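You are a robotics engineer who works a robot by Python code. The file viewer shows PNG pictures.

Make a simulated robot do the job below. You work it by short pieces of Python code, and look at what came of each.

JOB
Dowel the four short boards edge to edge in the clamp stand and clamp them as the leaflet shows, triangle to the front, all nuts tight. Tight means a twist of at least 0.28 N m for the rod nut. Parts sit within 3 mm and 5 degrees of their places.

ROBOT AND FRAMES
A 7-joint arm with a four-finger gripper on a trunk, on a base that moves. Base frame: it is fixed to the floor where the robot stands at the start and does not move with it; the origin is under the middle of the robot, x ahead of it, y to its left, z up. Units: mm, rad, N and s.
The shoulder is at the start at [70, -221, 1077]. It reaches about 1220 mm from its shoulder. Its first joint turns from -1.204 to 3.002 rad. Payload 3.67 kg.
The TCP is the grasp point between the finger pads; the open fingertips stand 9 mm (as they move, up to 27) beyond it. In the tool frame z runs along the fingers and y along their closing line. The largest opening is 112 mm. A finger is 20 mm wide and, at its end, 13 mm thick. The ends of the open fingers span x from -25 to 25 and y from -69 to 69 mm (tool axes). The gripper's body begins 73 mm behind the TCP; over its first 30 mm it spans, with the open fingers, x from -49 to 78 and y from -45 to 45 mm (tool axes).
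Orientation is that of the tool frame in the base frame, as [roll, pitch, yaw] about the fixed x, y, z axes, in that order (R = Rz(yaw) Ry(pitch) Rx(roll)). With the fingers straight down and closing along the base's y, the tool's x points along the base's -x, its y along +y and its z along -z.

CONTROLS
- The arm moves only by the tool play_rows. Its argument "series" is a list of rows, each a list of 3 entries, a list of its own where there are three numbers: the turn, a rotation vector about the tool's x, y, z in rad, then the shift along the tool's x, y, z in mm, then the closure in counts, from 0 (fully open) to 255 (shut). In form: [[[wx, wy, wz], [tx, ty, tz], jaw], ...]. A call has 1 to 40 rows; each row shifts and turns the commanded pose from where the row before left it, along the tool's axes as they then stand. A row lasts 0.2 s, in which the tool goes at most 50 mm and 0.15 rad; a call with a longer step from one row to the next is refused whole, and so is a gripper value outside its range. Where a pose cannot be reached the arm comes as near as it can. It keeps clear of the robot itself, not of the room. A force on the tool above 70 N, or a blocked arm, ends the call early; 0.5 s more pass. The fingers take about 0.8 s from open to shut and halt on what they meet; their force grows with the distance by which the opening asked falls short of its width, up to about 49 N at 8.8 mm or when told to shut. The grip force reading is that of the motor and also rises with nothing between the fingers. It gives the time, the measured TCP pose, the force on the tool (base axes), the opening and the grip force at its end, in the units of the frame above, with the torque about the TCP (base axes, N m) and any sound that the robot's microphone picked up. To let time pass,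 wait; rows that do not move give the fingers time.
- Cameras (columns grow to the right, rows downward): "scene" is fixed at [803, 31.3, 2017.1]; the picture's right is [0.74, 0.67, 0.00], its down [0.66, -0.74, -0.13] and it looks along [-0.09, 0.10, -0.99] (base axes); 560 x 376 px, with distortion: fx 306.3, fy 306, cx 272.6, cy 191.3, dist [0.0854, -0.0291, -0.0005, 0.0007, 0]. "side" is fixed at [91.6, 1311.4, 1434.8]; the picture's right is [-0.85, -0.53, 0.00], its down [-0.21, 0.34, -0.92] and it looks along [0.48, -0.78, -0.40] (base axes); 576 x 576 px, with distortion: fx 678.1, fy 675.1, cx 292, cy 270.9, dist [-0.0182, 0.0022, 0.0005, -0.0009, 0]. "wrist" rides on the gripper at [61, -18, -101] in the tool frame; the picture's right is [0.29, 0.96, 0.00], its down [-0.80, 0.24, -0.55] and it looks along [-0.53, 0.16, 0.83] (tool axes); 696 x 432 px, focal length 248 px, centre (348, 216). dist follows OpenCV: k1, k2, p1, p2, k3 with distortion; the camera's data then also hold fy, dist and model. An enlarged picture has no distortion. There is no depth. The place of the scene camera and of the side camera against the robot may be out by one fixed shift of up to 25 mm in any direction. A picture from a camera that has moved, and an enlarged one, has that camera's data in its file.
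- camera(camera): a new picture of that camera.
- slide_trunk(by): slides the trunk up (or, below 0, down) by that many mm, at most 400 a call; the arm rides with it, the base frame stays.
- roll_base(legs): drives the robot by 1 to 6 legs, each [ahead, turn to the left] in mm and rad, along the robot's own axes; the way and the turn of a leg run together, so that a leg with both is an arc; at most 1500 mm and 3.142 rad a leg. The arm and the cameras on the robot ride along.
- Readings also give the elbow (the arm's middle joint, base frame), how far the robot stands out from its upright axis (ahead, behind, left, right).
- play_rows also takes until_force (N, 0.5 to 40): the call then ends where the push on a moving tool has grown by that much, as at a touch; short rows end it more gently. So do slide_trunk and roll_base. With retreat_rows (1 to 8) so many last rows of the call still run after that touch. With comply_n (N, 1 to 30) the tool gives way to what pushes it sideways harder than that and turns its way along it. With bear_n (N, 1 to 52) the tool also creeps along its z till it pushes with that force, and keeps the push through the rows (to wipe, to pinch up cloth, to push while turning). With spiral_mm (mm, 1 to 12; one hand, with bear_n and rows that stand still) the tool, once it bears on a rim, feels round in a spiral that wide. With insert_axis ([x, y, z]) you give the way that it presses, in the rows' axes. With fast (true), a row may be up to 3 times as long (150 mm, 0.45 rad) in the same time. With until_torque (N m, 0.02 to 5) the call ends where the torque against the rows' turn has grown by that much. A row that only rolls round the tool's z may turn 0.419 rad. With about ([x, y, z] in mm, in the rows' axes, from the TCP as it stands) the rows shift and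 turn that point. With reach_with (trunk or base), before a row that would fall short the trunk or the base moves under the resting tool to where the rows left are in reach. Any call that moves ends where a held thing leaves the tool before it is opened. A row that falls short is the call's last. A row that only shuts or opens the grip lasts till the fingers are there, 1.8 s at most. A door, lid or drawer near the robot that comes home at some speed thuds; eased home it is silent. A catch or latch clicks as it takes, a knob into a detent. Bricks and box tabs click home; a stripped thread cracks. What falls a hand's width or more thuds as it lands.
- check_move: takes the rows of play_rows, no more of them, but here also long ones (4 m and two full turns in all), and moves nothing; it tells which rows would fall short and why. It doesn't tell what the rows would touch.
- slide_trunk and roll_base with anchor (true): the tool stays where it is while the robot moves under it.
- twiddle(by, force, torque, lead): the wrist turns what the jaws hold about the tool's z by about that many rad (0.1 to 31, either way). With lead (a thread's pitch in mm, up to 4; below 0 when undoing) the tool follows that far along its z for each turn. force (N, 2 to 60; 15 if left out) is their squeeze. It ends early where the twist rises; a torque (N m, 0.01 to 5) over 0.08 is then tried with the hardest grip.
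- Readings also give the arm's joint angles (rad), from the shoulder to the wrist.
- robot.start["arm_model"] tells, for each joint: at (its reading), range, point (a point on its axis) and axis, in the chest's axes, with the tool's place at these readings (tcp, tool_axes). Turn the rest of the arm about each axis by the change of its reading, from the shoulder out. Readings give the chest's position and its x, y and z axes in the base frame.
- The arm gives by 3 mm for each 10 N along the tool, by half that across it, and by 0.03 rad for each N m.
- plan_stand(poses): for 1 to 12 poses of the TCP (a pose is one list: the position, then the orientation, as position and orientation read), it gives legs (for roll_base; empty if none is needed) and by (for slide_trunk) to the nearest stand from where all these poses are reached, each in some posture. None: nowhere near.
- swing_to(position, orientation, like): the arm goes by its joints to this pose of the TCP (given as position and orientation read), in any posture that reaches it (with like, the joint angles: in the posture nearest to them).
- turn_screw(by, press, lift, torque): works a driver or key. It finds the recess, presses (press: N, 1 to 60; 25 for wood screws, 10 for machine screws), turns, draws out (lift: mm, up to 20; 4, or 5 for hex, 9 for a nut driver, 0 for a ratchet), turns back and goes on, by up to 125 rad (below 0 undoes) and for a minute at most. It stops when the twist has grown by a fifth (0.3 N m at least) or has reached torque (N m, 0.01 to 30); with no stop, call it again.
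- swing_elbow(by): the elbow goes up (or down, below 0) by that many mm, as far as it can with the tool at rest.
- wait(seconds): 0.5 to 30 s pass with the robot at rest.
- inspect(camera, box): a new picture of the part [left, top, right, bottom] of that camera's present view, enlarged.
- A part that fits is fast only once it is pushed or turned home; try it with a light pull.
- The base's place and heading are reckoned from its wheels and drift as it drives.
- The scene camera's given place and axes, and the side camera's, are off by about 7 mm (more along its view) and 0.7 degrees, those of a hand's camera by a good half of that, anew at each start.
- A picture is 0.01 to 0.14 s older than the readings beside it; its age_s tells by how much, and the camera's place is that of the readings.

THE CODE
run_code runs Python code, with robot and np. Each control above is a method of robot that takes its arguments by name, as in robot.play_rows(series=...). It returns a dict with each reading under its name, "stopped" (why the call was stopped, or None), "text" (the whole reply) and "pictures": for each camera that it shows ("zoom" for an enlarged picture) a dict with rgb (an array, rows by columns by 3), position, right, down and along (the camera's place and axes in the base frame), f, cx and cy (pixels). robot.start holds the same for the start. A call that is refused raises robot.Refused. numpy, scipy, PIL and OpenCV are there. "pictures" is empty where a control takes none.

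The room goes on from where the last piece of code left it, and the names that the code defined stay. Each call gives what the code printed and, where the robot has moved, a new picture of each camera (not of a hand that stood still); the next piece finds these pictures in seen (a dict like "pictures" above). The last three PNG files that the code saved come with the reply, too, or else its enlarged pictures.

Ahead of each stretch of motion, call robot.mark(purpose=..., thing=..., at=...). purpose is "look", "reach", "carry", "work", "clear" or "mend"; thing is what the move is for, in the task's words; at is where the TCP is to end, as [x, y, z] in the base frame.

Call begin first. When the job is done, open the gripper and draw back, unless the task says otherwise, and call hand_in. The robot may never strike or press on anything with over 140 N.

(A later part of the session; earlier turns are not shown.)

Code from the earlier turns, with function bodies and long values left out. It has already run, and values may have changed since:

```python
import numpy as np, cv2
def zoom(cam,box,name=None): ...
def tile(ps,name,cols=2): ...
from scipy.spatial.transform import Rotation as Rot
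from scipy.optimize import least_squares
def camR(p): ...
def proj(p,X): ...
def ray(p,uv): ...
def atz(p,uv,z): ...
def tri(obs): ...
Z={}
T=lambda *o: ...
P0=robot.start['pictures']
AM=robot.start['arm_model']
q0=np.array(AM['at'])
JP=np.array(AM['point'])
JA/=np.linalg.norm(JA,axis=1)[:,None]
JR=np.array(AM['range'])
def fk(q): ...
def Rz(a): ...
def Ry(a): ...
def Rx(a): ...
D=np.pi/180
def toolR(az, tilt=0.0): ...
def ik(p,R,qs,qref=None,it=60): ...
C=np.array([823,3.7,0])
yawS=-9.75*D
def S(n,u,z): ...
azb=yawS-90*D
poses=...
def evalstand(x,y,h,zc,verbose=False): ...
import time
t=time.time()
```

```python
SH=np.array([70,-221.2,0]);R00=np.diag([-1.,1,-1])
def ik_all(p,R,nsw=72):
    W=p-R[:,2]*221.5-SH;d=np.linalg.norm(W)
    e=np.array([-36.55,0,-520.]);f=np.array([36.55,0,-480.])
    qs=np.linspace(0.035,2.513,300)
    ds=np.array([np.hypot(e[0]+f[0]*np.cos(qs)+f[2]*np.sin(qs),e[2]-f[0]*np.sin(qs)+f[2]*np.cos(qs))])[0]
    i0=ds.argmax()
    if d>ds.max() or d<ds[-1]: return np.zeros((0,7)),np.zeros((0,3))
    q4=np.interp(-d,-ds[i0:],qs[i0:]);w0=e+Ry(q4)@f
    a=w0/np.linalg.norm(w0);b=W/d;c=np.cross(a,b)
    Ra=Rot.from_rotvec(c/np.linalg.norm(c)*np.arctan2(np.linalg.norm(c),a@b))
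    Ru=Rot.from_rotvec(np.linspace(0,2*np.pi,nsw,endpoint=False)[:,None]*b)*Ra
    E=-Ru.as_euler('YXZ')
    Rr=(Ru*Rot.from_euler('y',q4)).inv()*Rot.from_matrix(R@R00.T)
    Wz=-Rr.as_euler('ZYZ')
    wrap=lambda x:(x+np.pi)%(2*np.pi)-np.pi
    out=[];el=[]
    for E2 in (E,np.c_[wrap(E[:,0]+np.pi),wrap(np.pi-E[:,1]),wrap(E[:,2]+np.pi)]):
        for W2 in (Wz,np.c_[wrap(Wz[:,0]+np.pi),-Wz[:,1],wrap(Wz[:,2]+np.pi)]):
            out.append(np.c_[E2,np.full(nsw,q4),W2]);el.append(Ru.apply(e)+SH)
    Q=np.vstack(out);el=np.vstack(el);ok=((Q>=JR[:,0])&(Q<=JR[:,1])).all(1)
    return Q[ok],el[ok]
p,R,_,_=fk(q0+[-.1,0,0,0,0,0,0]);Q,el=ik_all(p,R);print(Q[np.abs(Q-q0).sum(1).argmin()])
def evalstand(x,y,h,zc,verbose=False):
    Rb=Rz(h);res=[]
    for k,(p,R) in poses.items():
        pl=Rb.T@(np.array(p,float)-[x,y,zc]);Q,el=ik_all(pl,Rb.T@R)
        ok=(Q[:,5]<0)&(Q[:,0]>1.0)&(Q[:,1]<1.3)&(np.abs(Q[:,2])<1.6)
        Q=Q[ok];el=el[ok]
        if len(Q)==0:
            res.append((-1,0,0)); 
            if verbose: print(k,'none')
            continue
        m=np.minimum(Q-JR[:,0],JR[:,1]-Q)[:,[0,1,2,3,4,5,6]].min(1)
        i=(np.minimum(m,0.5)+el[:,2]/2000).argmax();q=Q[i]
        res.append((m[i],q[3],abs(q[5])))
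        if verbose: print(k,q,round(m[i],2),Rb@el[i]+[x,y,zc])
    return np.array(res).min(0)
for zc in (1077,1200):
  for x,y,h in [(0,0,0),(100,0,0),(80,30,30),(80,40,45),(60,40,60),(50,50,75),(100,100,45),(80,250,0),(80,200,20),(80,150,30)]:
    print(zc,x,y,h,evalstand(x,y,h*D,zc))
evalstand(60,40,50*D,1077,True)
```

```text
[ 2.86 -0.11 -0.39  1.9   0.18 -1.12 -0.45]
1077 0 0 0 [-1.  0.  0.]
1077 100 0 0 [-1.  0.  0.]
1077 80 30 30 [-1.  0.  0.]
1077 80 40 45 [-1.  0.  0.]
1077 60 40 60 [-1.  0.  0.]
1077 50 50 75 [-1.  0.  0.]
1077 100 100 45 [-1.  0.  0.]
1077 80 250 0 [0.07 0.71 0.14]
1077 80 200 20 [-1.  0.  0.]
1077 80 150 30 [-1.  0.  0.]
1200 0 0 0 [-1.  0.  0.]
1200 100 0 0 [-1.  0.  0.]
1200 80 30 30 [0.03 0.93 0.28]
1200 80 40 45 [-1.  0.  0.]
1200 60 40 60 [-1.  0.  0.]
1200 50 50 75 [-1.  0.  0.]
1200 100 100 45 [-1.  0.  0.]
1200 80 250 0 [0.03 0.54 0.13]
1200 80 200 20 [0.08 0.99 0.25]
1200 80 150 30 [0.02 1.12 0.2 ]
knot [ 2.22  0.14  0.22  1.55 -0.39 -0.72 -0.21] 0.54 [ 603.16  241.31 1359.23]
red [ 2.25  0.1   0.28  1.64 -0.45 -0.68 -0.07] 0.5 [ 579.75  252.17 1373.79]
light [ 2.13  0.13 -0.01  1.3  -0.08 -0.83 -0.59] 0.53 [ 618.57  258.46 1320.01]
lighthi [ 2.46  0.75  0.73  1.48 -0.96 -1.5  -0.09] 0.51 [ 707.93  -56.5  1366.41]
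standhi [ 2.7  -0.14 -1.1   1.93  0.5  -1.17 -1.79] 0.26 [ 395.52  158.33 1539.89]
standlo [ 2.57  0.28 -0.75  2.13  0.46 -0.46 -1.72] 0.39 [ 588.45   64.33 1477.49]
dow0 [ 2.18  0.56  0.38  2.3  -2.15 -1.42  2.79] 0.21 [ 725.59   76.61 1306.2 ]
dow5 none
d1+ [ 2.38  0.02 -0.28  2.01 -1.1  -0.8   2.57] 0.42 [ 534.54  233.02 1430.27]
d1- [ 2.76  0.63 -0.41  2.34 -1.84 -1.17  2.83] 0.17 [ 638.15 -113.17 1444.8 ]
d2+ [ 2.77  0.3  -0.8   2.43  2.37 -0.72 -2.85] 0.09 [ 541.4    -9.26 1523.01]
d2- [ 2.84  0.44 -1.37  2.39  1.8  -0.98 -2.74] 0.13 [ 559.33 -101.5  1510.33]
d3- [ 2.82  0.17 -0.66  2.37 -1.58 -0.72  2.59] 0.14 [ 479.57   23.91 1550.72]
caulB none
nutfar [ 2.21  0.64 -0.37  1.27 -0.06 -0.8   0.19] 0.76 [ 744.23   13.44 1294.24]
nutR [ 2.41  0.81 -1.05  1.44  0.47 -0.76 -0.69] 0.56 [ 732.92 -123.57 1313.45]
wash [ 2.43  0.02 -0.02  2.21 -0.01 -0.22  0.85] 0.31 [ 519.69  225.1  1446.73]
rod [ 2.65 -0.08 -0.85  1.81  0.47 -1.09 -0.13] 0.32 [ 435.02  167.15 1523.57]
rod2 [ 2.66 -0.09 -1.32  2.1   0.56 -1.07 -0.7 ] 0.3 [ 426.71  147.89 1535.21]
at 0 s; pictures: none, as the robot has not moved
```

```python
def pose_of(r):
    return np.array(r['position'],float),Rot.from_euler('xyz',r['orientation']).as_matrix()
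p0,R0=pose_of(robot.start)
for pt in [(5,-56,9),(25,-56,9),(25,-56,-41),(25,69,9),(-25,69,9),(61,-18,-101)]:
    print(pt,proj(Z['s8'],p0+R0@np.array(pt,float)),proj(P0['wrist'],p0+R0@np.array(pt,float)))
for pt in [(5,56,9),(25,56,9),(-5,56,9),(-25,56,9)]:
    print(pt,proj(Z['w0'],p0+R0@np.array(pt,float)))
print({a:b for a,b in Z['w0'].items() if a!='rgb'})
Z['w1']=zoom('wrist',[290,160,450,275],'a.png')
Z['w2']=zoom('wrist',[440,105,625,220],'b.png')
Z['w3']=zoom('wrist',[545,180,696,320],'c.png')
print({a:b for a,b in Z['w1'].items() if a!='rgb'})
```

```text
(5, -56, 9) [[240.73 532.72]] [[234.34 162.65]]
(25, -56, 9) [[287.4  536.53]] [[236.59 119.22]]
(25, -56, -41) [[301.66 414.14]] [[162.6  165.01]]
(25, 69, 9) [[194.99 577.7 ]] [[493.77 195.14]]
(-25, 69, 9) [[ 73.71 567.08]] [[444.24 264.4 ]]
(61, -18, -101) [[381.47 275.07]] [[ 225.49 -444.78]]
(5, 56, 9) [[219.09 130.53]]
(25, 56, 9) [[263.76  61.41]]
(-5, 56, 9) [[199.33 161.11]]
(-25, 56, 9) [[164.04 215.72]]
{'position': array([ 540.4, -388.9, 1283.6]), 'right': array([-0.29,  0.96, -0.  ]), 'down': array([0.8 , 0.24, 0.55]), 'along': array([ 0.53,  0.16, -0.83]), 'f': 536.8, 'cx': -1.9, 'cy': 121.0, 'age_s': 0.041}
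{'position': array([ 540.4, -388.9, 1283.6]), 'right': array([-0.29,  0.96, -0.  ]), 'down': array([0.8 , 0.24, 0.55]), 'along': array([ 0.53,  0.16, -0.83]), 'f': 933.6, 'cx': 265.4, 'cy': 210.4, 'age_s': 0.041}
at 0 s; pictures: a.png, b.png, c.png
```

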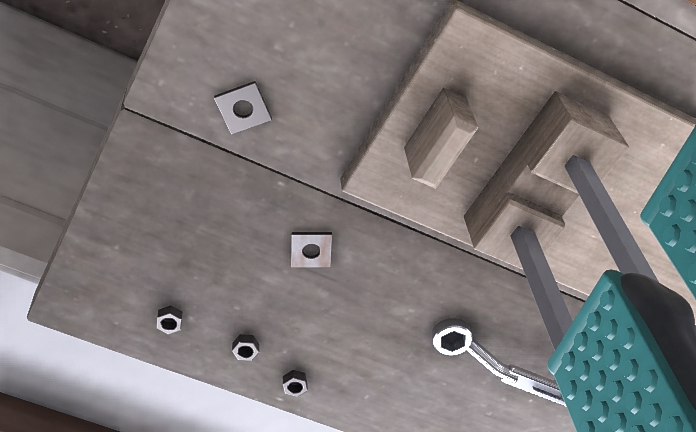

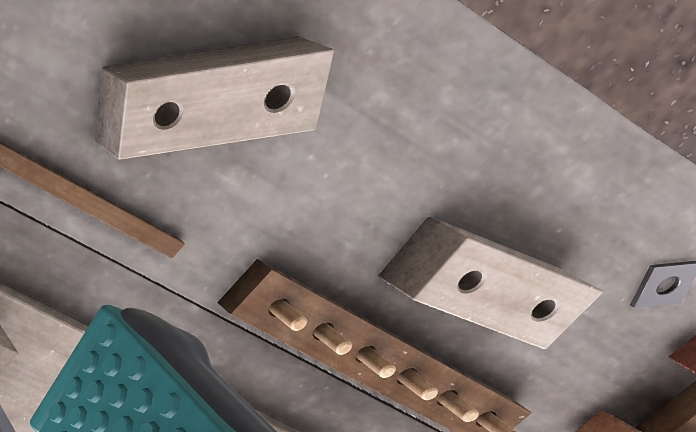

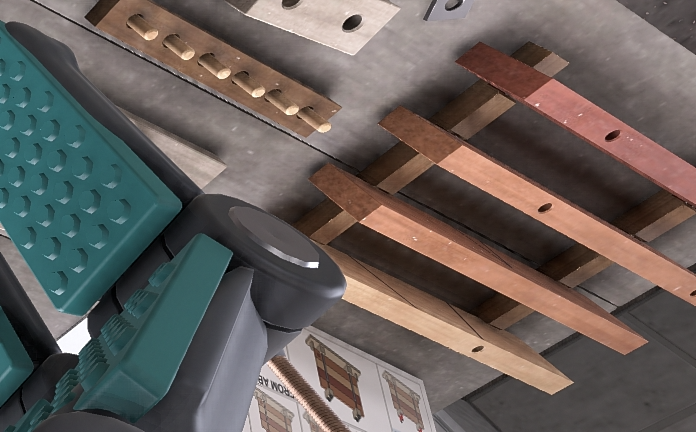

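```python
for k in ('w0','w1','w2','w3'): Z[k]['tcp']=(p0,R0); Z[k]['cam']='wrist'; Z[k]['epoch']=0
for k in Z:
    if k[0]=='s': Z[k]['cam']='side'
    if k[0]=='c': Z[k]['cam']='scene'
OBS={}
def ob(name,*o):
    OBS.setdefault(name,[]); OBS[name]+=list(o)
ob('rodF+',('s3',(163,167)),('c1',(245.5,170)));ob('rodR+',('s3',(69.5,147)),('c1',(321,264)))
ob('rodF-',('s3',(487,71)),('c2',(226,149)));ob('rodR-',('s3',(396,55)),('c2',(300.5,246)))
ob('plF+',('s1',(281,522)),('c1',(289,61)));ob('plR+',('s1',(29,415)),('c1',(428,232)));ob('plF-',('s2',(401,209)),('c2',(121,156)),('w1',(457,8)))
ob('plR-',('c2',(257,335)),('w1',(345,189)))
ob('dw0',('s1',(397,533)),('c3',(359,116)));ob('dw1',('s1',(463,496)),('c3',(313,152)),('w2',(470,413)));ob('dw2',('s2',(29,471)),('c3',(266.5,188)),('w2',(429,392)))
ob('dw3',('s2',(85,440)),('c3',(221,224)),('w2',(387,370)));ob('dw4',('s2',(139,410)),('c3',(175,261)),('w2',(343,346)));ob('dw5',('s2',(191,382)),('c3',(128,297)),('w2',(298,322)))
ob('cA1',('s2',(140,552)),('c3',(219,87)),('w2',(543.5,310)),('s9',(175,180)));ob('cA2',('s2',(209,497)),('c3',(156,148)),('w2',(470,282)),('s9',(262,111)))
ob('cB1',('s2',(504,370)),('c6',(267.5,71.5)),('w2',(279,98.5)));ob('cB2',('s2',(496,317)),('c6',(250,128)),('w2',(167,115.5)))
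ob('wa0',('s9',(115,424)),('c4',(41,152)),('w2',(668,285)));ob('wa1',('s2',(531,211)),('c6',(157.5,322)))
ob('wa2',('c7',(106,106)),('w1',(243,108.5)));ob('wa3',('c7',(298,117)),('w1',(311,251)))
ob('nu0',('s7',(119,317)),('c8',(420,203)));ob('nu1',('s1',(346,66)),('c7',(472,224)),('w1',(295,386)));ob('nu2',('s1',(436,47)),('c7',(392,255)),('w1',(245.5,351)));ob('nu3',('s1',(511,15)),('c7',(314,320)),('w1',(169,323)))
ob('r_h+',('s4',(328,307)),('c5',(140.5,130.5)));ob('r_h-',('s5',(296,331)),('c4',(216,37)),('w3',(613,135.5)))
ob('r+F',('s4',(133,446)),('c5',(243,33)));ob('r+R',('s4',(99,421)),('c5',(262,56)));ob('r-F',('s5',(494,236)),('c4',(105,103)));ob('r-R',('s5',(451,217)),('c4',(122,125)))
ob('k_h+',('s4',(81,317.5)),('c5',(279.5,146)),('s6',(387,348)));ob('k_h-',('s5',(101,297.5)),('c4',(305,83)),('w3',(545,208)))
ob('k+F',('s6',(316,412)),('c5',(308,106)));ob('k+R',('s6',(276,383)),('c5',(326,129)));ob('k-F',('s5',(357,177)),('c4',(164,174)));ob('k-R',('s5',(318,159)),('c4',(181,196)))
ob('a+F',('s6',(190,325)),('c5',(373,180)),('w3',(647,343)));ob('a+R',('s6',(153,298)),('c5',(392,202)),('w3',(627,354)));ob('a-F',('s5',(230,121)),('c4',(223,247)));ob('a-R',('s5',(192,105)),('c4',(241,268)))
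ob('l+F',('s6',(73,242)),('c5',(439,254)),('w3',(573,383)));ob('l+R',('s6',(40,219)),('c5',(458,276)),('w3',(553,394)));ob('l-F',('s5',(110,70)),('c4',(282,319)));ob('l-R',('s5',(75,55)),('c4',(300,341)))
ob('l_h-',('s5',(43,85)),('c4',(320,308)));ob('l_h+',('s6',(396,67)),('c4',(556,120)),('w3',(477.5,349)),('s4',(88,92)))
# tool-fixed points (known coordinates): picture, uv, tool xyz, sigma px, tcp pose
TOBS=[('s8',(274,474),(5,-56,9),2,(p0,R0)),('s8',(322,477),(25,-56,9),2,(p0,R0)),
('w0',(215,124),(5,56,9),3,(p0,R0)),('w0',(257,56),(25,56,9),3,(p0,R0)),('w0',(195,155),(-5,56,9),3,(p0,R0)),('w0',(160,208),(-25,56,9),3,(p0,R0))]
LEVEL=[['rodF+','rodR+','rodF-','rodR-'],['plF+','plR+','plF-','plR-'],['dw%d'%i for i in range(6)],['cA1','cA2','cB1','cB2'],['wa0','wa1','wa2','wa3'],['nu0','nu1','nu2','nu3'],[k for k in OBS if k[0] in 'rkal' and k[1] in '_+-']]
CAL=np.zeros(21)
def rv(v): return cv2.Rodrigues(np.asarray(v,float))[0]
WP=R0.T@(P0['wrist']['position']-p0); WR=camR(P0['wrist'])@R0
u_,s_,v_=np.linalg.svd(WR);WR=u_@v_
print(WP,WR)
def fix(p,cal=None,tool=False):
    cal=CAL if cal is None else cal
    q={k:v for k,v in p.items()}
    if p['cam']=='wrist':
        tp,tR=(np.zeros(3),np.eye(3)) if tool else p['tcp']
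        pos=tp+tR@(WP+cal[12:15]);Rc=rv(cal[15:18]/1000)@WR@tR.T
        if p.get('epoch',1)==0 and not tool:
            Rb=Rz(cal[20]/1000);pos=Rb@pos+[cal[18],cal[19],0];Rc=Rc@Rb.T
    else:
        o=0 if p['cam']=='scene' else 6
        pos=P0[p['cam']]['position']+cal[o:o+3];Rc=rv(cal[o+3:o+6]/1000)@camR(P0[p['cam']])
    q['position']=pos;q['right'],q['down'],q['along']=Rc
    return q
PT={}
def bundle(ep_sig=(0.01,0.01,0.01),verbose=True):
    global CAL
    names=list(OBS)
    X0=[PT[n] if n in PT else tri([(fix(Z[k]),uv) for k,uv in OBS[n]])[0] for n in names]
    byp={}
    for i,n in enumerate(names):
        for k,uv in OBS[n]: byp.setdefault(k,[]).append((i,uv))
    byp={k:(np.array([a for a,b in v]),np.array([b for a,b in v],float)) for k,v in byp.items()}
    def res(x):
        cal=x[:21];X=x[21:].reshape(-1,3);r=[]
        for k,(ii,uv) in byp.items(): r.append(((proj(fix(Z[k],cal),X[ii])-uv)/Z[k].get('sig',0.8)).ravel())
        for k,uv,pt,sg,(tp,tR) in TOBS:
            if Z[k]['cam']=='wrist': r.append((proj(fix(Z[k],cal,True),pt)[0]-uv)/sg)
            else:
                W=tp+tR@np.array(pt,float)
                if k=='s8': W=Rz(cal[20]/1000)@W+[cal[18],cal[19],0]
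                r.append((proj(fix(Z[k],cal),W)[0]-uv)/sg)
        for g in LEVEL:
            z=np.array([X[names.index(n),2] for n in g if n in names]);r.append((z-z.mean())/0.2)
        r+=[(cal[0:3]-cal[6:9])/10,(cal[0:3]+cal[6:9])/40,cal[3:6]/10,cal[9:12]/10,cal[12:15]/3,cal[15:18]/6,cal[18:21]/np.array(ep_sig)]
        return np.concatenate(r)
    s=least_squares(res,np.r_[CAL,np.ravel(X0)],loss='soft_l1',f_scale=2.)
    CAL=s.x[:21];X=s.x[21:].reshape(-1,3)
    for n,x in zip(names,X): PT[n]=x
    cov=np.linalg.inv(s.jac.T@s.jac);sd=np.sqrt(np.diag(cov))
    print('cal',CAL,'\nsd',sd[:21],'\nrms',np.sqrt(np.mean(s.fun**2)),'pt sd',np.median(sd[21:].reshape(-1,3),0))
    for k,(ii,uv) in byp.items():
        e=proj(fix(Z[k]),X[ii])-uv
        for i,ee in zip(ii,e):
            if np.linalg.norm(ee)>2.5*Z[k].get('sig',0.8): print('  big',k,names[i],ee)
    if verbose:
        for n in names: print(n,PT[n])
bundle()
```

```text
[  61.51  -18.33 -100.19] [[ 0.29  0.96 -0.  ]
 [-0.8   0.24 -0.55]
 [-0.53  0.16  0.83]]
cal [  2.55   0.94 -24.99  -7.79   5.52   7.38  -2.49  -4.05 -17.43   2.52   9.3   -4.08   0.14  -0.17  -3.81  -2.32  -0.1   -3.14  -0.     0.    -0.  ] 
sd [ 2.77  2.96  4.87  1.63  1.17  3.68  7.02 10.05  1.98  0.84  3.43  1.62  0.64  0.73  0.95  1.34  2.3   3.14  0.01  0.01  0.01] 
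rms 0.5351681805481566 pt sd [2.93 3.79 2.56]
  big w2 dw1 [-0.15  2.38]
rodF+ [ 814.08  143.41 1058.33]
rodR+ [ 873.24  133.67 1058.28]
rodF- [ 772.17 -113.25 1058.24]
rodR- [ 831.06 -122.34 1058.26]
plF+ [789.51 257.64 737.17]
plR+ [935.34 233.27 737.15]
plF- [ 711.71 -213.25  737.2 ]
plR- [ 856.94 -235.54  737.16]
dw0 [721.23 279.41 761.47]
dw1 [714.56 240.01 761.47]
dw2 [707.92 200.69 761.43]
dw3 [701.51 161.66 761.45]
dw4 [695.14 122.18 761.43]
dw5 [688.49  83.13 761.36]
cA1 [636.89 231.31 755.89]
cA2 [634.24 171.54 755.94]
cB1 [573.36 -14.92 756.02]
cB2 [599.54 -69.17 755.99]
wa0 [604.07 332.45 724.44]
wa1 [ 661.15 -277.24  724.4 ]
wa2 [ 822.41 -318.95  724.46]
wa3 [ 921.94 -237.56  724.46]
nu0 [1104.13   92.48  729.79]
nu1 [1052.54 -208.28  729.7 ]
nu2 [1026.33 -258.39  729.75]
nu3 [1015.93 -323.13  729.78]
r_h+ [683.47 665.5  788.1 ]
r_h- [651.71 473.3  788.09]
r+F [689.82 770.15 788.16]
r+R [711.06 766.17 788.13]
r-F [624.17 377.79 788.18]
r-R [645.44 373.92 788.18]
k_h+ [763.58 722.88 788.09]
k_h- [725.71 491.68 788.09]
k+F [758.85 758.51 788.17]
k+R [780.23 754.64 788.17]
k-F [693.3  366.5  788.18]
k-R [714.21 362.44 788.2 ]
a+F [828.04 747.22 787.99]
a+R [848.5  744.08 788.29]
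a-F [762.53 354.25 788.15]
a-R [783.39 351.3  788.2 ]
l+F [897.05 736.04 788.18]
l+R [917.21 732.87 788.24]
l-F [831.12 343.21 788.12]
l-R [851.95 339.83 788.13]
l_h- [846.83 368.68 788.12]
l_h+ [884.38 596.97 788.09]
at 0 s; pictures: none, as the robot has not moved
```

```python
Z['wf']=dict(P0['wrist'],cam='wrist',tcp=(p0,R0),epoch=0)
def toolcam(p,tcp):
    q=fix(p);tp,tR=tcp;q['position']=tR.T@(q['position']-tp)
    for k in('right','down','along'):q[k]=tR.T@q[k]
    return q
def atplane(p,uv,n,d):
    n=np.array(n,float);r=ray(p,uv);return p['position']+r*(d-n@p['position'])/(n@r)
wf=fix(Z['wf'],tool=True);s8=toolcam(Z['s8'],(p0,R0));c9=toolcam(Z['c9'],(p0,R0))
for nm,a,b in [('kn-',(112,141),(345,350)),('pv-',(213,292),(328,270)),('kn+',(561,257),(243,386)),('pv+',(523,347),(287,277))]:
    print(nm,tri([(wf,a),(s8,b)]),atplane(wf,a,(1,0,0),25))
print('pad base',atplane(fix(Z['w0'],tool=True),(389,186),(0,1,0),56),atplane(fix(Z['w0'],tool=True),(308,262),(0,1,0),56),atplane(s8,(289,363),(0,1,0),-56))
print('cam housing',[atplane(s8,uv,(0,1,0),-18) for uv in [(483,168),(445,220),(400,185),(432,128)]])
print('box',[atplane(s8,uv,(0,1,0),20) for uv in [(118,247),(126,157)]])
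print('body',[atplane(s8,uv,(0,1,0),42) for uv in [(152,262),(165,117),(300,122),(295,262)]])
print('flange',[atplane(s8,uv,(0,1,0),0) for uv in [(184,45),(349,47),(190,0),(362,0)]])
```

```text
kn- (array([ 25.53, -70.78, -40.17]), [0.36566323387705146, 0.36566323387699795]) [ 25.   -72.12 -38.5 ]
pv- (array([ 25.2 , -30.09, -76.39]), [1.2294899778040942, 1.229489977804147]) [ 25.   -29.8  -77.75]
kn+ (array([ 26.11,  69.19, -40.43]), [0.02325456921733859, 0.023254569217370933]) [ 25.    71.88 -38.49]
pv+ (array([ 26.23,  27.31, -77.86]), [0.4359760443711623, 0.435976044371229]) [ 25.    28.63 -77.5 ]
pad base [ 26.71  56.   -39.79] [  6.71  56.   -38.1 ] [  6.65 -56.   -35.55]
cam housing [array([  85.64,  -18.  , -116.99]), array([ 73.41, -18.  , -97.23]), array([  54.18,  -18.  , -109.69]), array([  64.05,  -18.  , -131.18])]
box [array([-45.48,  20.  , -85.35]), array([ -45.55,   20.  , -119.59])]
body [array([-23.67,  42.  , -82.23]), array([ -23.92,   42.  , -136.29]), array([  29.4 ,   42.  , -135.75]), array([ 33.29,  42.  , -84.57])]
flange [array([ -32.7 ,    0.  , -160.81]), array([  33.07,    0.  , -161.1 ]), array([ -32.01,    0.  , -177.47]), array([  36.1 ,    0.  , -178.16])]
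at 0 s; pictures: none, as the robot has not moved
```

```python
def tipz(op): return -29+np.sqrt(56**2-(op/2-15)**2)
def boxpts(x0,x1,y0,y1,z0,z1,h=4):
    g=np.stack(np.meshgrid(*[np.linspace(a,b,max(2,int(abs(b-a)/h)+1)) for a,b in((x0,x1),(y0,y1),(z0,z1))],indexing='ij'),-1)
    m=np.zeros(g.shape[:3],bool);m[[0,-1]]=1;m[:,[0,-1]]=1;m[:,:,[0,-1]]=1
    return g[m]
def hand(op):
    t=tipz(op);kz=t-49;ky=op/2+14;P=[]
    for sx in(1,-1):
        for sy in(1,-1):
            f=boxpts(5,25,0,1,t-49,t,2.);f=np.vstack([f*[1,0,1]+[0,w,0] for w in np.linspace(0,1,6)]);f[:,1]=op/2+f[:,1]*(13+8*(t-f[:,2])/49)
            a=np.linspace(0,2*np.pi,20);k=[]
            for s in np.linspace(0,1,12):
                for x in np.linspace(4,26,6): k.append(np.c_[np.full(20,x),ky+(29-ky)*s+11*np.cos(a),kz+(-78-kz)*s+11*np.sin(a)])
            P+=[f*[sx,sy,1],np.vstack(k)*[sx,sy,1]]
    P+=[boxpts(-32,32,-45,45,-140,-73),boxpts(-49,-30,-30,30,-122,-83),boxpts(52,87,-38,2,-133,-96)]
    a=np.linspace(0,2*np.pi,40)
    for z in np.arange(-140,-180,-5): P.append(np.c_[38*np.cos(a),38*np.sin(a),np.full(40,z)])
    for z in np.arange(-180,-280,-5): P.append(np.c_[60*np.cos(a),60*np.sin(a),np.full(40,z)])
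    return np.vstack(P)
RODS=[(n,u) for n in(-30,30) for u in(-130,130)]
def rodclear(W):
    best=1e9
    for n,u in RODS:
        r=np.hypot(W[:,0]-n,W[:,1]-u)-np.where(W[:,2]<975,9,6);dz=W[:,2]-1058
        best=min(best,np.where(dz>0,np.hypot(np.maximum(r,0),dz),r).min())
    return best
H=hand(18)
for nm,u,zt in[('k+',165,825),('k-',-70,825),('l+',60,885),('l-',-172,885),('r+',94,945),('r-',-101,945)]:
    for th in(30,35,40,45,50,55):
        out=[]
        for az in range(90,271,10):
            R=toolR(az*D,th*D);W=(H-[25,0,tipz(10)])@R.T+[0,u,zt+6]
            out.append(int(round(rodclear(W))))
        print(nm,th,out)
print(list(range(90,271,10)))
```

```text
k+ 30 [-4, -9, -8, -7, -1, -8, -9, -9, -9, -9, -8, -9, -8, -8, -8, -9, -9, -9, -9]
k+ 35 [-3, -8, -7, -5, 1, -5, -7, -9, -9, -9, -9, -9, -9, -8, -9, -8, -9, -9, -9]
k+ 40 [-2, -7, -4, -2, 2, -2, -4, -7, -8, -9, -9, -8, -9, -8, -7, -8, -9, -9, -9]
k+ 45 [-1, -5, -2, 1, 3, 1, -1, -5, -7, -9, -9, -9, -9, -8, -8, -8, -9, -8, -9]
k+ 50 [-1, -2, 2, 4, 6, 4, 2, -1, -6, -9, -9, -8, -9, -8, -8, -9, -9, -9, -9]
k+ 55 [1, 2, 5, 7, 10, 5, 2, -1, -5, -9, -9, -9, -9, -7, -7, -7, -9, -9, -9]
k- 30 [9, 12, 14, 15, 13, 10, 10, 13, 10, 6, 0, -8, -9, -7, -8, -8, -8, -8, -8]
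k- 35 [1, -1, 5, 17, 15, 12, 12, 13, 10, 6, 0, -8, -9, -8, -8, -9, -8, -8, -8]
k- 40 [-4, -1, -3, 12, 18, 14, 14, 16, 10, 6, 0, -8, -8, -9, -8, -8, -8, -9, -8]
k- 45 [-4, -2, -3, 8, 21, 17, 16, 18, 13, 6, 0, -8, -9, -8, -8, -9, -8, -9, -9]
k- 50 [-7, -5, -5, 8, 24, 20, 19, 20, 19, 9, 0, -8, -9, -9, -8, -8, -8, -9, -8]
k- 55 [-6, -4, -6, 7, 27, 24, 22, 22, 20, 14, 3, -8, -9, -9, -9, -9, -8, -9, -9]
l+ 30 [-5, -5, -5, -5, -4, -4, -5, 2, 13, 19, 23, 25, 20, 18, 20, 23, 23, 19, 19]
l+ 35 [-5, -8, -5, -5, -4, -6, -8, 2, 13, 19, 23, 26, 22, 20, 23, 25, 24, 21, 21]
l+ 40 [-7, -8, -8, -8, -7, -8, -8, 3, 13, 19, 23, 27, 23, 23, 25, 23, 8, 2, 6]
l+ 45 [-8, -8, -8, -8, -8, -8, -8, 3, 13, 19, 26, 28, 26, 25, 28, 11, -4, -2, -4]
l+ 50 [-8, -9, -8, -8, -9, -8, -8, 4, 13, 21, 29, 30, 28, 28, 31, 5, -5, -3, -4]
l+ 55 [-9, -9, -9, -8, -9, -9, -8, 5, 14, 24, 30, 32, 31, 32, 33, 3, -4, -3, -4]
l- 30 [-8, -8, -6, -5, -6, -5, -8, -8, -9, -5, -4, -2, -6, -2, 0, 0, -3, -6, -2]
l- 35 [-9, -9, -7, -5, -6, -6, -8, -9, -9, -5, -4, -2, -3, 0, 2, 2, -1, -4, -1]
l- 40 [-8, -8, -8, -5, -5, -7, -8, -8, -9, -5, -4, -1, -1, 2, 5, 4, 2, -1, 0]
l- 45 [-9, -9, -8, -5, -5, -7, -8, -9, -9, -5, 1, 1, 2, 5, 7, 7, 5, 2, 1]
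l- 50 [-8, -9, -8, -5, -5, -8, -9, -9, -8, -4, 1, 3, 5, 8, 11, 10, 8, 5, 3]
l- 55 [-9, -9, -8, -5, -6, -9, -9, -9, -9, -3, 2, 6, 9, 12, 14, 14, 11, 7, 6]
r+ 30 [-6, -6, -6, -5, -4, -5, -6, -5, -6, -6, -5, -7, -7, -5, 1, -5, -7, -8, -1]
r+ 35 [-6, -6, -6, -6, -5, -6, -6, -6, -6, -6, -6, -5, -3, -1, 4, -1, -3, -5, -1]
r+ 40 [-5, -6, -5, -5, -5, -5, -5, -5, -6, -5, -4, -4, -1, 1, 6, 2, -1, -4, 1]
r+ 45 [-6, -6, -6, -5, -6, -5, -6, -6, -6, -6, -3, -1, 2, 4, 7, 4, 2, -1, 2]
r+ 50 [-6, -6, -6, -5, -6, -5, -6, -6, -6, -6, -2, 2, 5, 8, 10, 8, 6, 2, 3]
r+ 55 [-7, -6, -6, -4, -4, -4, -6, -6, -7, -6, -1, 3, 6, 9, 14, 11, 9, 4, 5]
r- 30 [-3, -7, -8, -9, -4, -3, -8, -9, -8, -6, -6, -6, -4, -5, -6, -4, -6, -6, -6]
r- 35 [-2, -6, -6, -6, -1, -2, -5, -6, -8, -6, -6, -6, -4, -4, -5, -5, -6, -6, -6]
r- 40 [-1, -5, -5, -5, -1, -1, -4, -6, -6, -5, -6, -6, -4, -5, -6, -4, -5, -6, -6]
r- 45 [0, -4, -4, -2, 1, 0, -2, -5, -5, -6, -6, -6, -4, -5, -6, -5, -6, -6, -6]
r- 50 [1, -3, -1, 2, 3, 1, -1, -4, -6, -7, -6, -6, -4, -5, -6, -5, -5, -6, -7]
r- 55 [2, -1, 2, 5, 7, 3, 0, -4, -6, -8, -8, -6, -5, 0, -1, -5, -6, -8, -7]
[90, 100, 110, 120, 130, 140, 150, 160, 170, 180, 190, 200, 210, 220, 230, 240, 250, 260, 270]
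at 0 s; pictures: none, as the robot has not moved
```

```python
C=np.array([822.6,10.4,0]);yawS=-9.3*D
def dpose(P,az,th=55*D):
    R=toolR(yawS+az*D,th);return np.array(P,float)-R@np.array([25,0,tipz(10)]),R
azb=yawS-90*D
poses={'knot':([737,560,800],toolR(azb)),'red':([668,572,800],toolR(azb)),'light':([874,538,800],toolR(azb)),'lighthi':([860,400,1130],toolR(azb)),
'standhi':(S(0,0,1160),toolR(azb)),'standlo':(S(0,0,830),toolR(azb)),
'dow0':dpose([721,279,747],230),'dow2':dpose([708,200,747],230),'dow3':dpose([701,161,747],130),'dow5':dpose([688,83,747],130),
'd1+':dpose(S(0,165,831),130),'d1-':dpose(S(0,-70,831),150),
'd2+':dpose(S(0,60,891),210),'d2-':dpose(S(0,-172,891),230),'d3+':dpose(S(0,94,951),230),'d3-':dpose(S(0,-101,951),130),
'caulB':([585,-42,760],toolR(115*D)),'nutfar':([1104,92,750],toolR(np.pi)),'nutR':([1016,-323,750],toolR(np.pi)),'wash':([604,331,750],toolR(np.pi)),'rod':(S(30,130,1090),toolR(np.pi)),'rod2':(S(-30,-130,1090),toolR(np.pi))}
def swivel(el,W):
    b=(W-SH)/np.linalg.norm(W-SH);up=np.array([0,0,1.])-b[2]*b;up/=np.linalg.norm(up);sd=np.cross(b,up)
    return np.arctan2((el-SH)@sd,(el-SH)@up)
def evalstand(x,y,h,zc,verbose=False):
    Rb=Rz(h);res=[]
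    for k,(p,R) in poses.items():
        pl=Rb.T@(np.array(p,float)-[x,y,zc]);Rl=Rb.T@R;Q,el=ik_all(pl,Rl,36)
        sw=swivel(el,pl-Rl[:,2]*221.5)
        ok=(np.abs(sw)<45*D)&(Q[:,0]>1.0)&(Q[:,1]<1.3)&(np.abs(Q[:,2])<1.6)&(np.abs(Q[:,4])<2.)
        Q=Q[ok];el=el[ok];sw=sw[ok]
        if len(Q)==0:
            res.append(-1)
            if verbose: print(k,'none')
            continue
        m=np.minimum(Q-JR[:,0],JR[:,1]-Q);m[:,3]=np.minimum(m[:,3],Q[:,3]-0.55);m=m.min(1)
        i=(np.minimum(m,0.4)-np.abs(sw)*0.1).argmax();q=Q[i]
        res.append(m[i])
        if verbose: print(k,q,round(m[i],2),round(sw[i]/D))
    return min(res),list(poses)[int(np.argmin(res))]
out=[];t=time.time()
for zc in (1077,1200):
  for x in(-80,0,80):
    for y in (0,100,200,300):
      for h in(0,15,30,45,60):
        out.append((evalstand(x,y,h*D,zc),x,y,h,zc))
out.sort(key=lambda a:-a[0][0])
for o in out[:25]:print(o)
print(time.time()-t)
evalstand(out[0][1],out[0][2],out[0][3]*D,out[0][4],True)
```

```text
((np.float64(0.18078000718963594), 'caulB'), 80, 300, 15, 1200)
((np.float64(0.17116236759754544), 'nutfar'), 0, 200, 30, 1200)
((np.float64(0.17100111656658123), 'caulB'), 0, 200, 45, 1200)
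((np.float64(0.152840131754718), 'nutfar'), -80, 100, 60, 1077)
((np.float64(0.14788318482128426), 'dow2'), 80, 300, 0, 1077)
((np.float64(0.13606434372893483), 'caulB'), 0, 0, 45, 1200)
((np.float64(0.13287157200806776), 'caulB'), 80, 200, 15, 1200)
((np.float64(0.1285173916952278), 'caulB'), 0, 100, 45, 1200)
((np.float64(0.1255745365154584), 'knot'), 80, 100, 15, 1200)
((np.float64(0.11482481370771103), 'dow2'), 80, 300, 30, 1200)
((np.float64(0.10805626781469568), 'caulB'), 0, 100, 60, 1200)
((np.float64(0.1071487290013673), 'dow2'), 0, 200, 30, 1077)
((np.float64(0.10264610200713797), 'nutR'), 0, 300, 30, 1077)
((np.float64(0.09732685411429598), 'caulB'), 0, 100, 30, 1077)
((np.float64(0.09429970381191888), 'nutfar'), 0, 100, 30, 1200)
((np.float64(0.08617818074226014), 'caulB'), 0, 0, 60, 1200)
((np.float64(0.0790266799524969), 'nutfar'), -80, 0, 60, 1077)
((np.float64(0.07560119810578891), 'caulB'), 80, 0, 30, 1200)
((np.float64(0.07258526373184848), 'dow0'), 80, 300, 45, 1200)
((np.float64(0.06408804207580987), 'dow0'), 0, 300, 45, 1077)
((np.float64(0.06004497088834615), 'caulB'), 80, 200, 30, 1200)
((np.float64(0.04128874414834699), 'red'), 80, 200, 0, 1077)
((np.float64(0.04081878300256747), 'caulB'), 80, 100, 30, 1200)
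((np.float64(0.038672572453806175), 'dow2'), 80, 300, 15, 1077)
((np.float64(0.03525473015540648), 'dow2'), 0, 200, 45, 1077)
2.385204553604126
knot [ 1.95  0.05  0.68  1.68 -1.12 -0.73  0.1 ] 0.45 38
red [ 1.98  0.    0.71  1.79 -1.2  -0.7   0.28] 0.41 38
light [ 1.92  0.03  0.55  1.38 -0.81 -0.77 -0.32] 0.43 31
lighthi [ 2.55  0.01  0.23  1.65 -0.17 -0.93 -0.85] 0.41 8
standhi [ 2.67 -0.04 -0.56  1.88  0.35 -0.91 -1.86] 0.29 -16
standlo [ 2.28  0.32 -0.27  1.9   0.01 -0.34 -1.56] 0.61 0
dow0 [ 1.99  0.07 -0.08  2.3  -0.49  1.25 -0.13] 0.21 -3
dow2 [ 1.99  0.24 -0.17  2.33 -0.66  1.27 -0.2 ] 0.18 -4
dow3 [1.99 0.01 0.24 2.15 1.35 1.21 0.12] 0.36 15
dow5 [ 2.01 -0.09  0.03  2.24  1.24  1.01  0.28] 0.28 -1
d1+ [ 2.12  0.11  0.25  1.93  1.45  1.19 -0.28] 0.51 16
d1- [ 2.22  0.24 -0.24  2.23  0.57  0.96  0.07] 0.28 -3
d2+ [ 2.37  0.29 -0.37  2.28 -0.62  0.95  0.09] 0.23 -4
d2- [ 2.53  0.67 -0.76  1.98 -1.61  0.97  0.34] 0.44 -2
d3+ [ 2.48  0.27 -0.43  2.22 -1.11  0.89  0.28] 0.3 -3
d3- [ 2.47  0.21 -0.25  2.22  1.13  0.85 -0.25] 0.3 0
caulB [ 2.27  0.52 -0.38  2.33  0.04  0.17  0.72] 0.18 0
nutfar [ 1.77  0.25 -0.09  0.92  0.05 -0.84 -0.04] 0.37 -2
nutR [ 1.78  0.76 -0.09  0.83 -0.07 -0.9  -0.45] 0.28 3
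wash [ 2.13 -0.06  0.23  2.22  1.12  0.17 -0.68] 0.3 10
rod [ 2.57 -0.02 -0.3   1.8   0.24 -0.8  -0.15] 0.39 -10
rod2 [ 2.54 -0.   -0.81  1.96  0.6  -0.83 -0.88] 0.4 -25
at 0 s; pictures: none, as the robot has not moved
```

```python
out=[]
for zc in (1077,1130,1180,1230,1280):
  for L in(-60,-30,0,30,60,90):
      for h in(35,40,45,50,55,60):
        r=L/(h*D);x,y=r*np.sin(h*D),r*(1-np.cos(h*D))
        out.append((evalstand(x,y,h*D,zc),L,round(x),round(y),h,zc))
out.sort(key=lambda a:-a[0][0])
for o in out[:12]:print(o)
evalstand(out[0][2],out[0][3],out[0][4]*D,out[0][5],True)
print()
evalstand(10,200,35*D,1220,True)
ps=[list(map(float,p))+list(Rot.from_matrix(R).as_euler('xyz')) for k,(p,R) in poses.items() if k in('light','red','dow0','dow5','d1+','d2-','d3-','caulB','nutfar','nutR','standhi','wash')]
print(robot.plan_stand(poses=ps)['text'])
```

```text
((np.float64(0.20318496767651806), 'light'), 30, 28, 10, 40, 1280)
((np.float64(0.20116007234275513), 'caulB'), 0, 0, 0, 55, 1280)
((np.float64(0.1912301245979623), 'nutfar'), 0, 0, 0, 50, 1280)
((np.float64(0.19038200264845218), 'caulB'), 0, 0, 0, 60, 1280)
((np.float64(0.18627677678200838), 'caulB'), 30, 27, 11, 45, 1280)
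((np.float64(0.18238704818850549), 'caulB'), 60, 56, 18, 35, 1280)
((np.float64(0.1796184824508955), 'nutfar'), -30, -26, -13, 55, 1230)
((np.float64(0.17094170013398324), 'caulB'), 0, 0, 0, 45, 1230)
((np.float64(0.16959084626841836), 'caulB'), -30, -25, -14, 60, 1230)
((np.float64(0.16870308131509137), 'caulB'), 30, 26, 12, 50, 1280)
((np.float64(0.15818845852752306), 'caulB'), 60, 55, 20, 40, 1280)
((np.float64(0.15588722199525185), 'caulB'), 30, 26, 13, 55, 1280)
knot [ 1.75  0.03  0.49  1.12 -0.72 -0.79 -0.1 ] 0.43 29
red [ 1.75  0.05  0.61  1.24 -0.92 -0.79  0.12] 0.45 37
light [ 1.66 -0.11 -0.05  0.75  0.07 -0.91 -0.65] 0.2 -3
lighthi [ 2.31 -0.01 -0.04  1.37  0.05 -0.94 -0.76] 0.39 -2
standhi [ 2.58  0.   -0.62  1.96  0.46 -0.77 -1.6 ] 0.39 -18
standlo [ 2.14  0.38 -0.29  1.87  0.21 -0.23 -1.39] 0.64 -3
dow0 [ 1.85  0.13  0.04  2.06 -0.06  1.17 -0.11] 0.46 6
dow2 [ 1.83  0.22 -0.02  2.16 -0.18  1.28 -0.11] 0.36 3
dow3 [ 1.82  0.04  0.21  1.78  1.75  1.18 -0.02] 0.44 15
dow5 [1.85 0.03 0.1  1.92 1.69 1.05 0.1 ] 0.43 7
d1+ [ 1.94  0.    0.01  1.6   1.94  1.06 -0.39] 0.4 1
d1- [ 2.04  0.23 -0.18  2.12  1.02  0.96  0.14] 0.4 -4
d2+ [ 2.2   0.36 -0.25  2.24 -0.09  1.05 -0.02] 0.27 0
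d2- [ 2.47  0.8  -0.78  2.22 -1.04  1.03 -0.04] 0.3 -3
d3+ [ 2.33  0.34 -0.36  2.23 -0.54  0.94  0.08] 0.29 -3
d3- [ 2.28  0.21 -0.24  2.14  1.51  0.9  -0.15] 0.38 -3
caulB [ 2.02  0.47 -0.2   2.31  0.03  0.34  1.3 ] 0.21 1
nutfar [ 1.61  0.44 -0.09  0.76  0.1  -0.85  0.19] 0.21 -5
nutR [ 1.92  0.97 -0.22  1.17 -0.13 -0.61 -0.18] 0.62 5
wash [ 1.93  0.07  0.25  1.85 -1.23 -0.28  1.94] 0.47 17
rod [ 2.48  0.22 -0.25  1.76 -0.02 -0.69  0.38] 0.49 1
rod2 [ 2.57  0.12 -0.76  2.13  0.58 -0.58 -0.52] 0.38 -17

knot [ 2.03  0.05  0.24  1.55 -0.48 -0.54 -0.31] 0.45 14
red [ 2.03  0.1   0.39  1.67 -0.82 -0.55  0.04] 0.5 23
light [ 1.93 -0.    0.01  1.25 -0.01 -0.69 -0.79] 0.4 0
lighthi [ 2.5   0.07 -0.13  1.57  0.03 -0.92 -0.96] 0.47 -1
standhi [ 2.59  0.04 -0.86  1.88  0.49 -0.91 -1.9 ] 0.38 -23
standlo [ 2.36  0.6  -0.41  1.87 -0.25 -0.33 -1.27] 0.61 5
dow0 [ 1.99  0.39 -0.11  2.24 -0.4   1.2  -0.19] 0.27 4
dow2 [ 1.98  0.46 -0.25  2.28 -0.55  1.28 -0.16] 0.23 -4
dow3 [1.97 0.12 0.04 2.06 1.5  1.05 0.1 ] 0.45 6
dow5 [ 1.98  0.19 -0.05  2.16  1.33  1.02  0.22] 0.35 2
d1+ [ 2.1   0.17 -0.04  1.84  1.64  1.01 -0.3 ] 0.57 3
d1- [ 2.26  0.54 -0.34  2.19  0.67  1.03 -0.02] 0.32 3
d2+ [ 2.48  0.59 -0.51  2.26 -0.47  0.9  -0.08] 0.25 5
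d2- [ 2.46  0.72 -1.04  2.02 -1.38  1.19  0.31] 0.49 -17
d3+ [ 2.6   0.55 -0.6   2.2  -0.98  0.78  0.14] 0.31 5
d3- [ 2.5   0.41 -0.44  2.18  1.2   0.9  -0.25] 0.33 2
caulB [ 2.36  0.75 -0.54  2.32  0.26  0.21  0.6 ] 0.2 4
nutfar [ 1.73  0.54 -0.15  0.84  0.09 -0.87 -0.  ] 0.29 -4
nutR [ 1.86  1.05 -0.2   0.86 -0.07 -0.86 -0.4 ] 0.31 3
wash [ 2.1  -0.02 -0.04  2.13 -1.07  0.05  1.68] 0.38 -3
rod [ 2.56  0.19 -0.49  1.77  0.17 -0.78 -0.02] 0.4 -7
rod2 [ 2.55  0.17 -1.01  1.98  0.6  -0.78 -0.8 ] 0.41 -24
legs: [[0.0, 0.785], [318.2, 0.0], [0.0, -0.524]]
by: 200.0
at 0 s; pictures: scene, wrist, side
```

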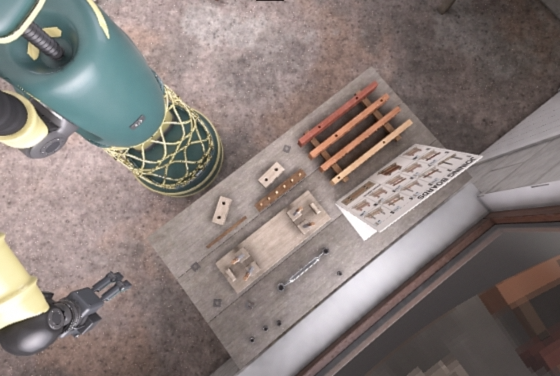

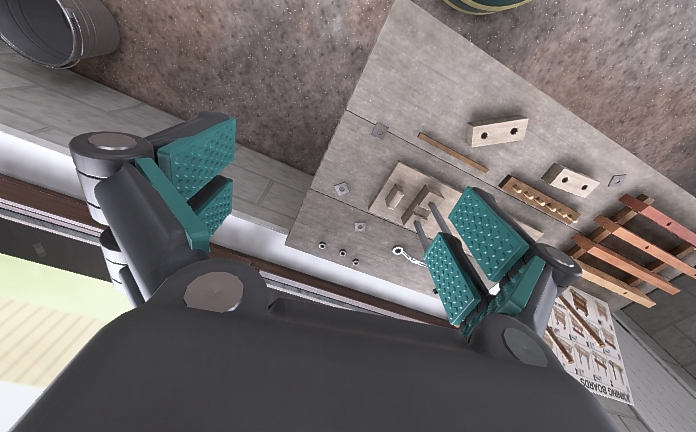

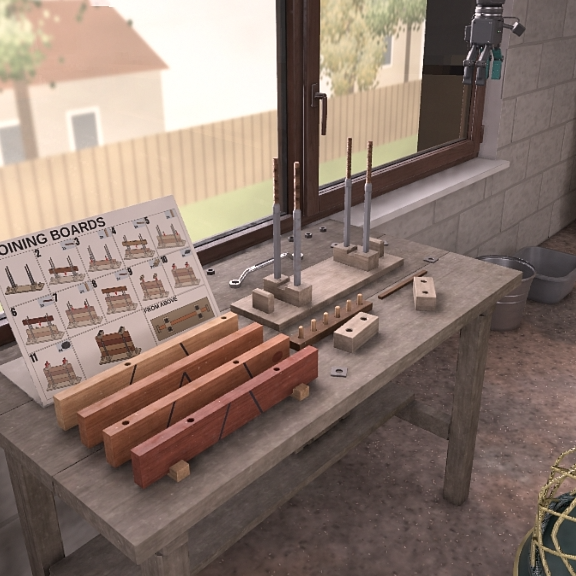

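```python
robot.mark(purpose='reach',thing='first board (with the knot): take a stand that reaches boards and clamp stand',at=[723,179,1183])
r=robot.roll_base(legs=[[40,45*D]]);print(r['text'])
r=robot.slide_trunk(by=160,anchor=True);print(r['text'])
LAST=r
```

```text
time: 2.6
position: [726.8, 167.9, 1181.7]
orientation: [3.141, 0.001, -2.371]
force: [-0.1, -0.7, 0.3]
moment: [0.0, -0.04, -0.01]
opening: 112.0
grip_force: 0.0
joint angles: [2.96, -0.112, -0.4, 1.901, 0.19, -1.122, -0.461]
elbow: [301.7, 24.9, 1583.7]
trunk travel left (down, up): [-525.0, 315.0]
robot x, y, heading: [36.0, 19.7, 0.774]
stands out: [665.0, 280.0, 300.0, 450.0]
chest position: [38.4, 14.7, 1077.1]
chest axes: [[0.7162, 0.6978, 0.0], [-0.6978, 0.7162, 0.0006], [0.0004, -0.0005, 1.0]]
time: 5.6
position: [725.7, 167.8, 1183.2]
orientation: [3.141, 0.001, -2.371]
force: [0.0, -0.5, 0.1]
moment: [-0.06, -0.01, 0.01]
opening: 112.0
grip_force: 0.0
joint angles: [2.805, -0.056, -0.36, 2.065, 0.236, -0.791, -0.492]
elbow: [377.8, 58.7, 1716.1]
trunk travel left (down, up): [-685.0, 155.0]
robot x, y, heading: [35.9, 19.6, 0.773]
stands out: [671.0, 280.0, 300.0, 450.0]
chest position: [36.4, 14.4, 1236.7]
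chest axes: [[0.7169, 0.6972, -0.0001], [-0.6972, 0.7169, 0.0003], [0.0003, -0.0001, 1.0]]
at 6 s; pictures: scene, wrist, side
```

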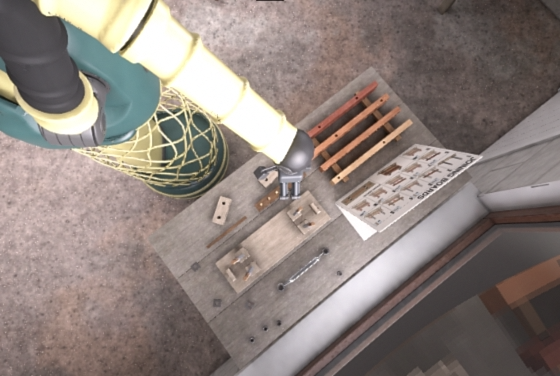

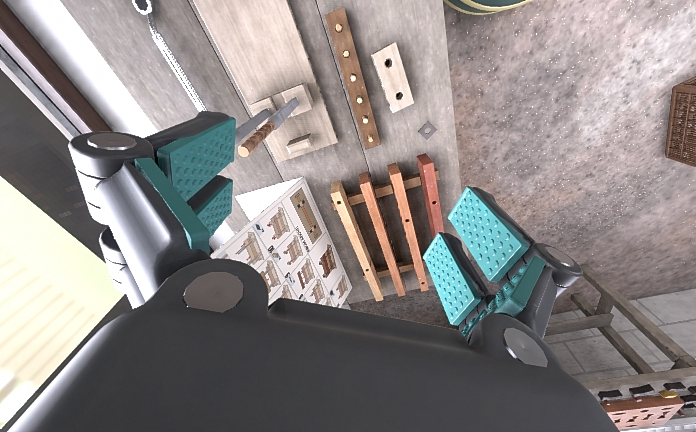

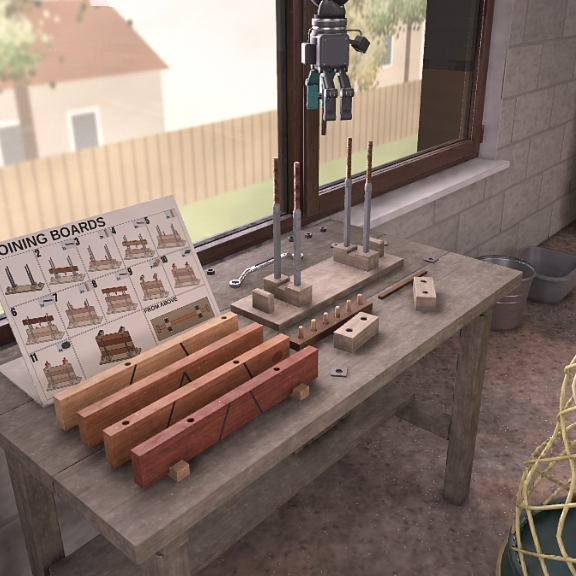

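```python
def tcp_from_cam(p):
    Rc=camR(p);u_,s_,v_=np.linalg.svd(Rc);Rc=u_@v_
    tR=Rc.T@WR
    return p['position']-tR@WP,tR
def wz(key,box,name=None):
    p=zoom('wrist',box,name);p['cam']='wrist';p['tcp']=tcp_from_cam(p);Z[key]=p;return p
def fz(key,cam,box,name=None):
    p=zoom(cam,box,name);p['cam']=cam;Z[key]=p;return p
tp,tR=tcp_from_cam(seen['wrist']);print(tp,Rot.from_matrix(tR).as_euler('xyz')*1000, LAST['position'],LAST['orientation'])
print(seen['wrist'].keys())
wz('w4',[315,145,450,235],'a.png');wz('w5',[325,220,460,305],'b.png');wz('w6',[300,10,460,150],'c.png')
```

```text
[ 727.61  168.79 1183.52] [-3140.08    -2.63 -2371.64] [725.7, 167.8, 1183.2] [3.141, 0.001, -2.371]
dict_keys(['position', 'right', 'down', 'along', 'f', 'cx', 'cy', 'age_s', 'rgb'])
at 6 s; pictures: a.png, b.png, c.png
```

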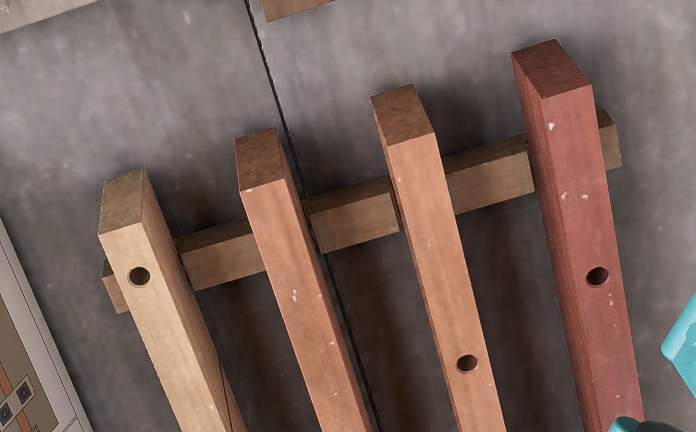

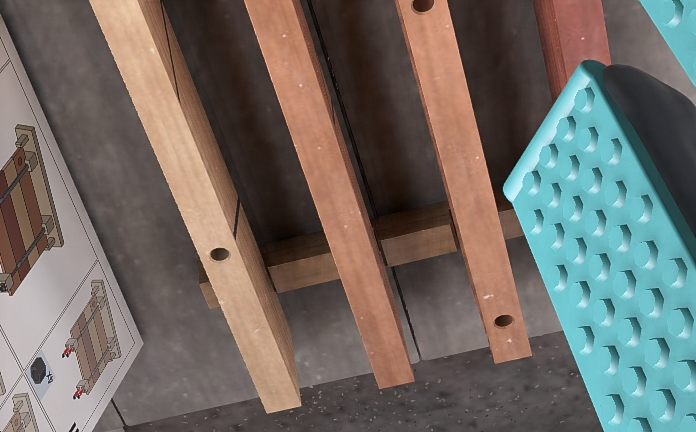

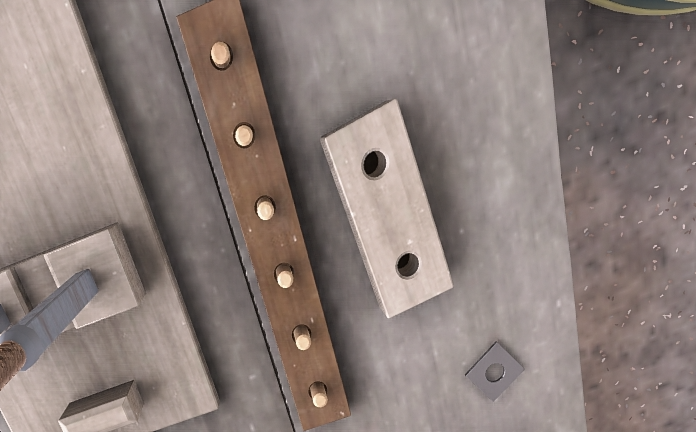

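```python
wz('w7',[225,75,345,165],'a.png');fz('s10','side',[285,35,381,131],'b.png');wz('w8',[290,10,406,82],'c.png')
TCP1=(tp,tR)
```

```text
at 6 s; pictures: a.png, b.png, c.png
```

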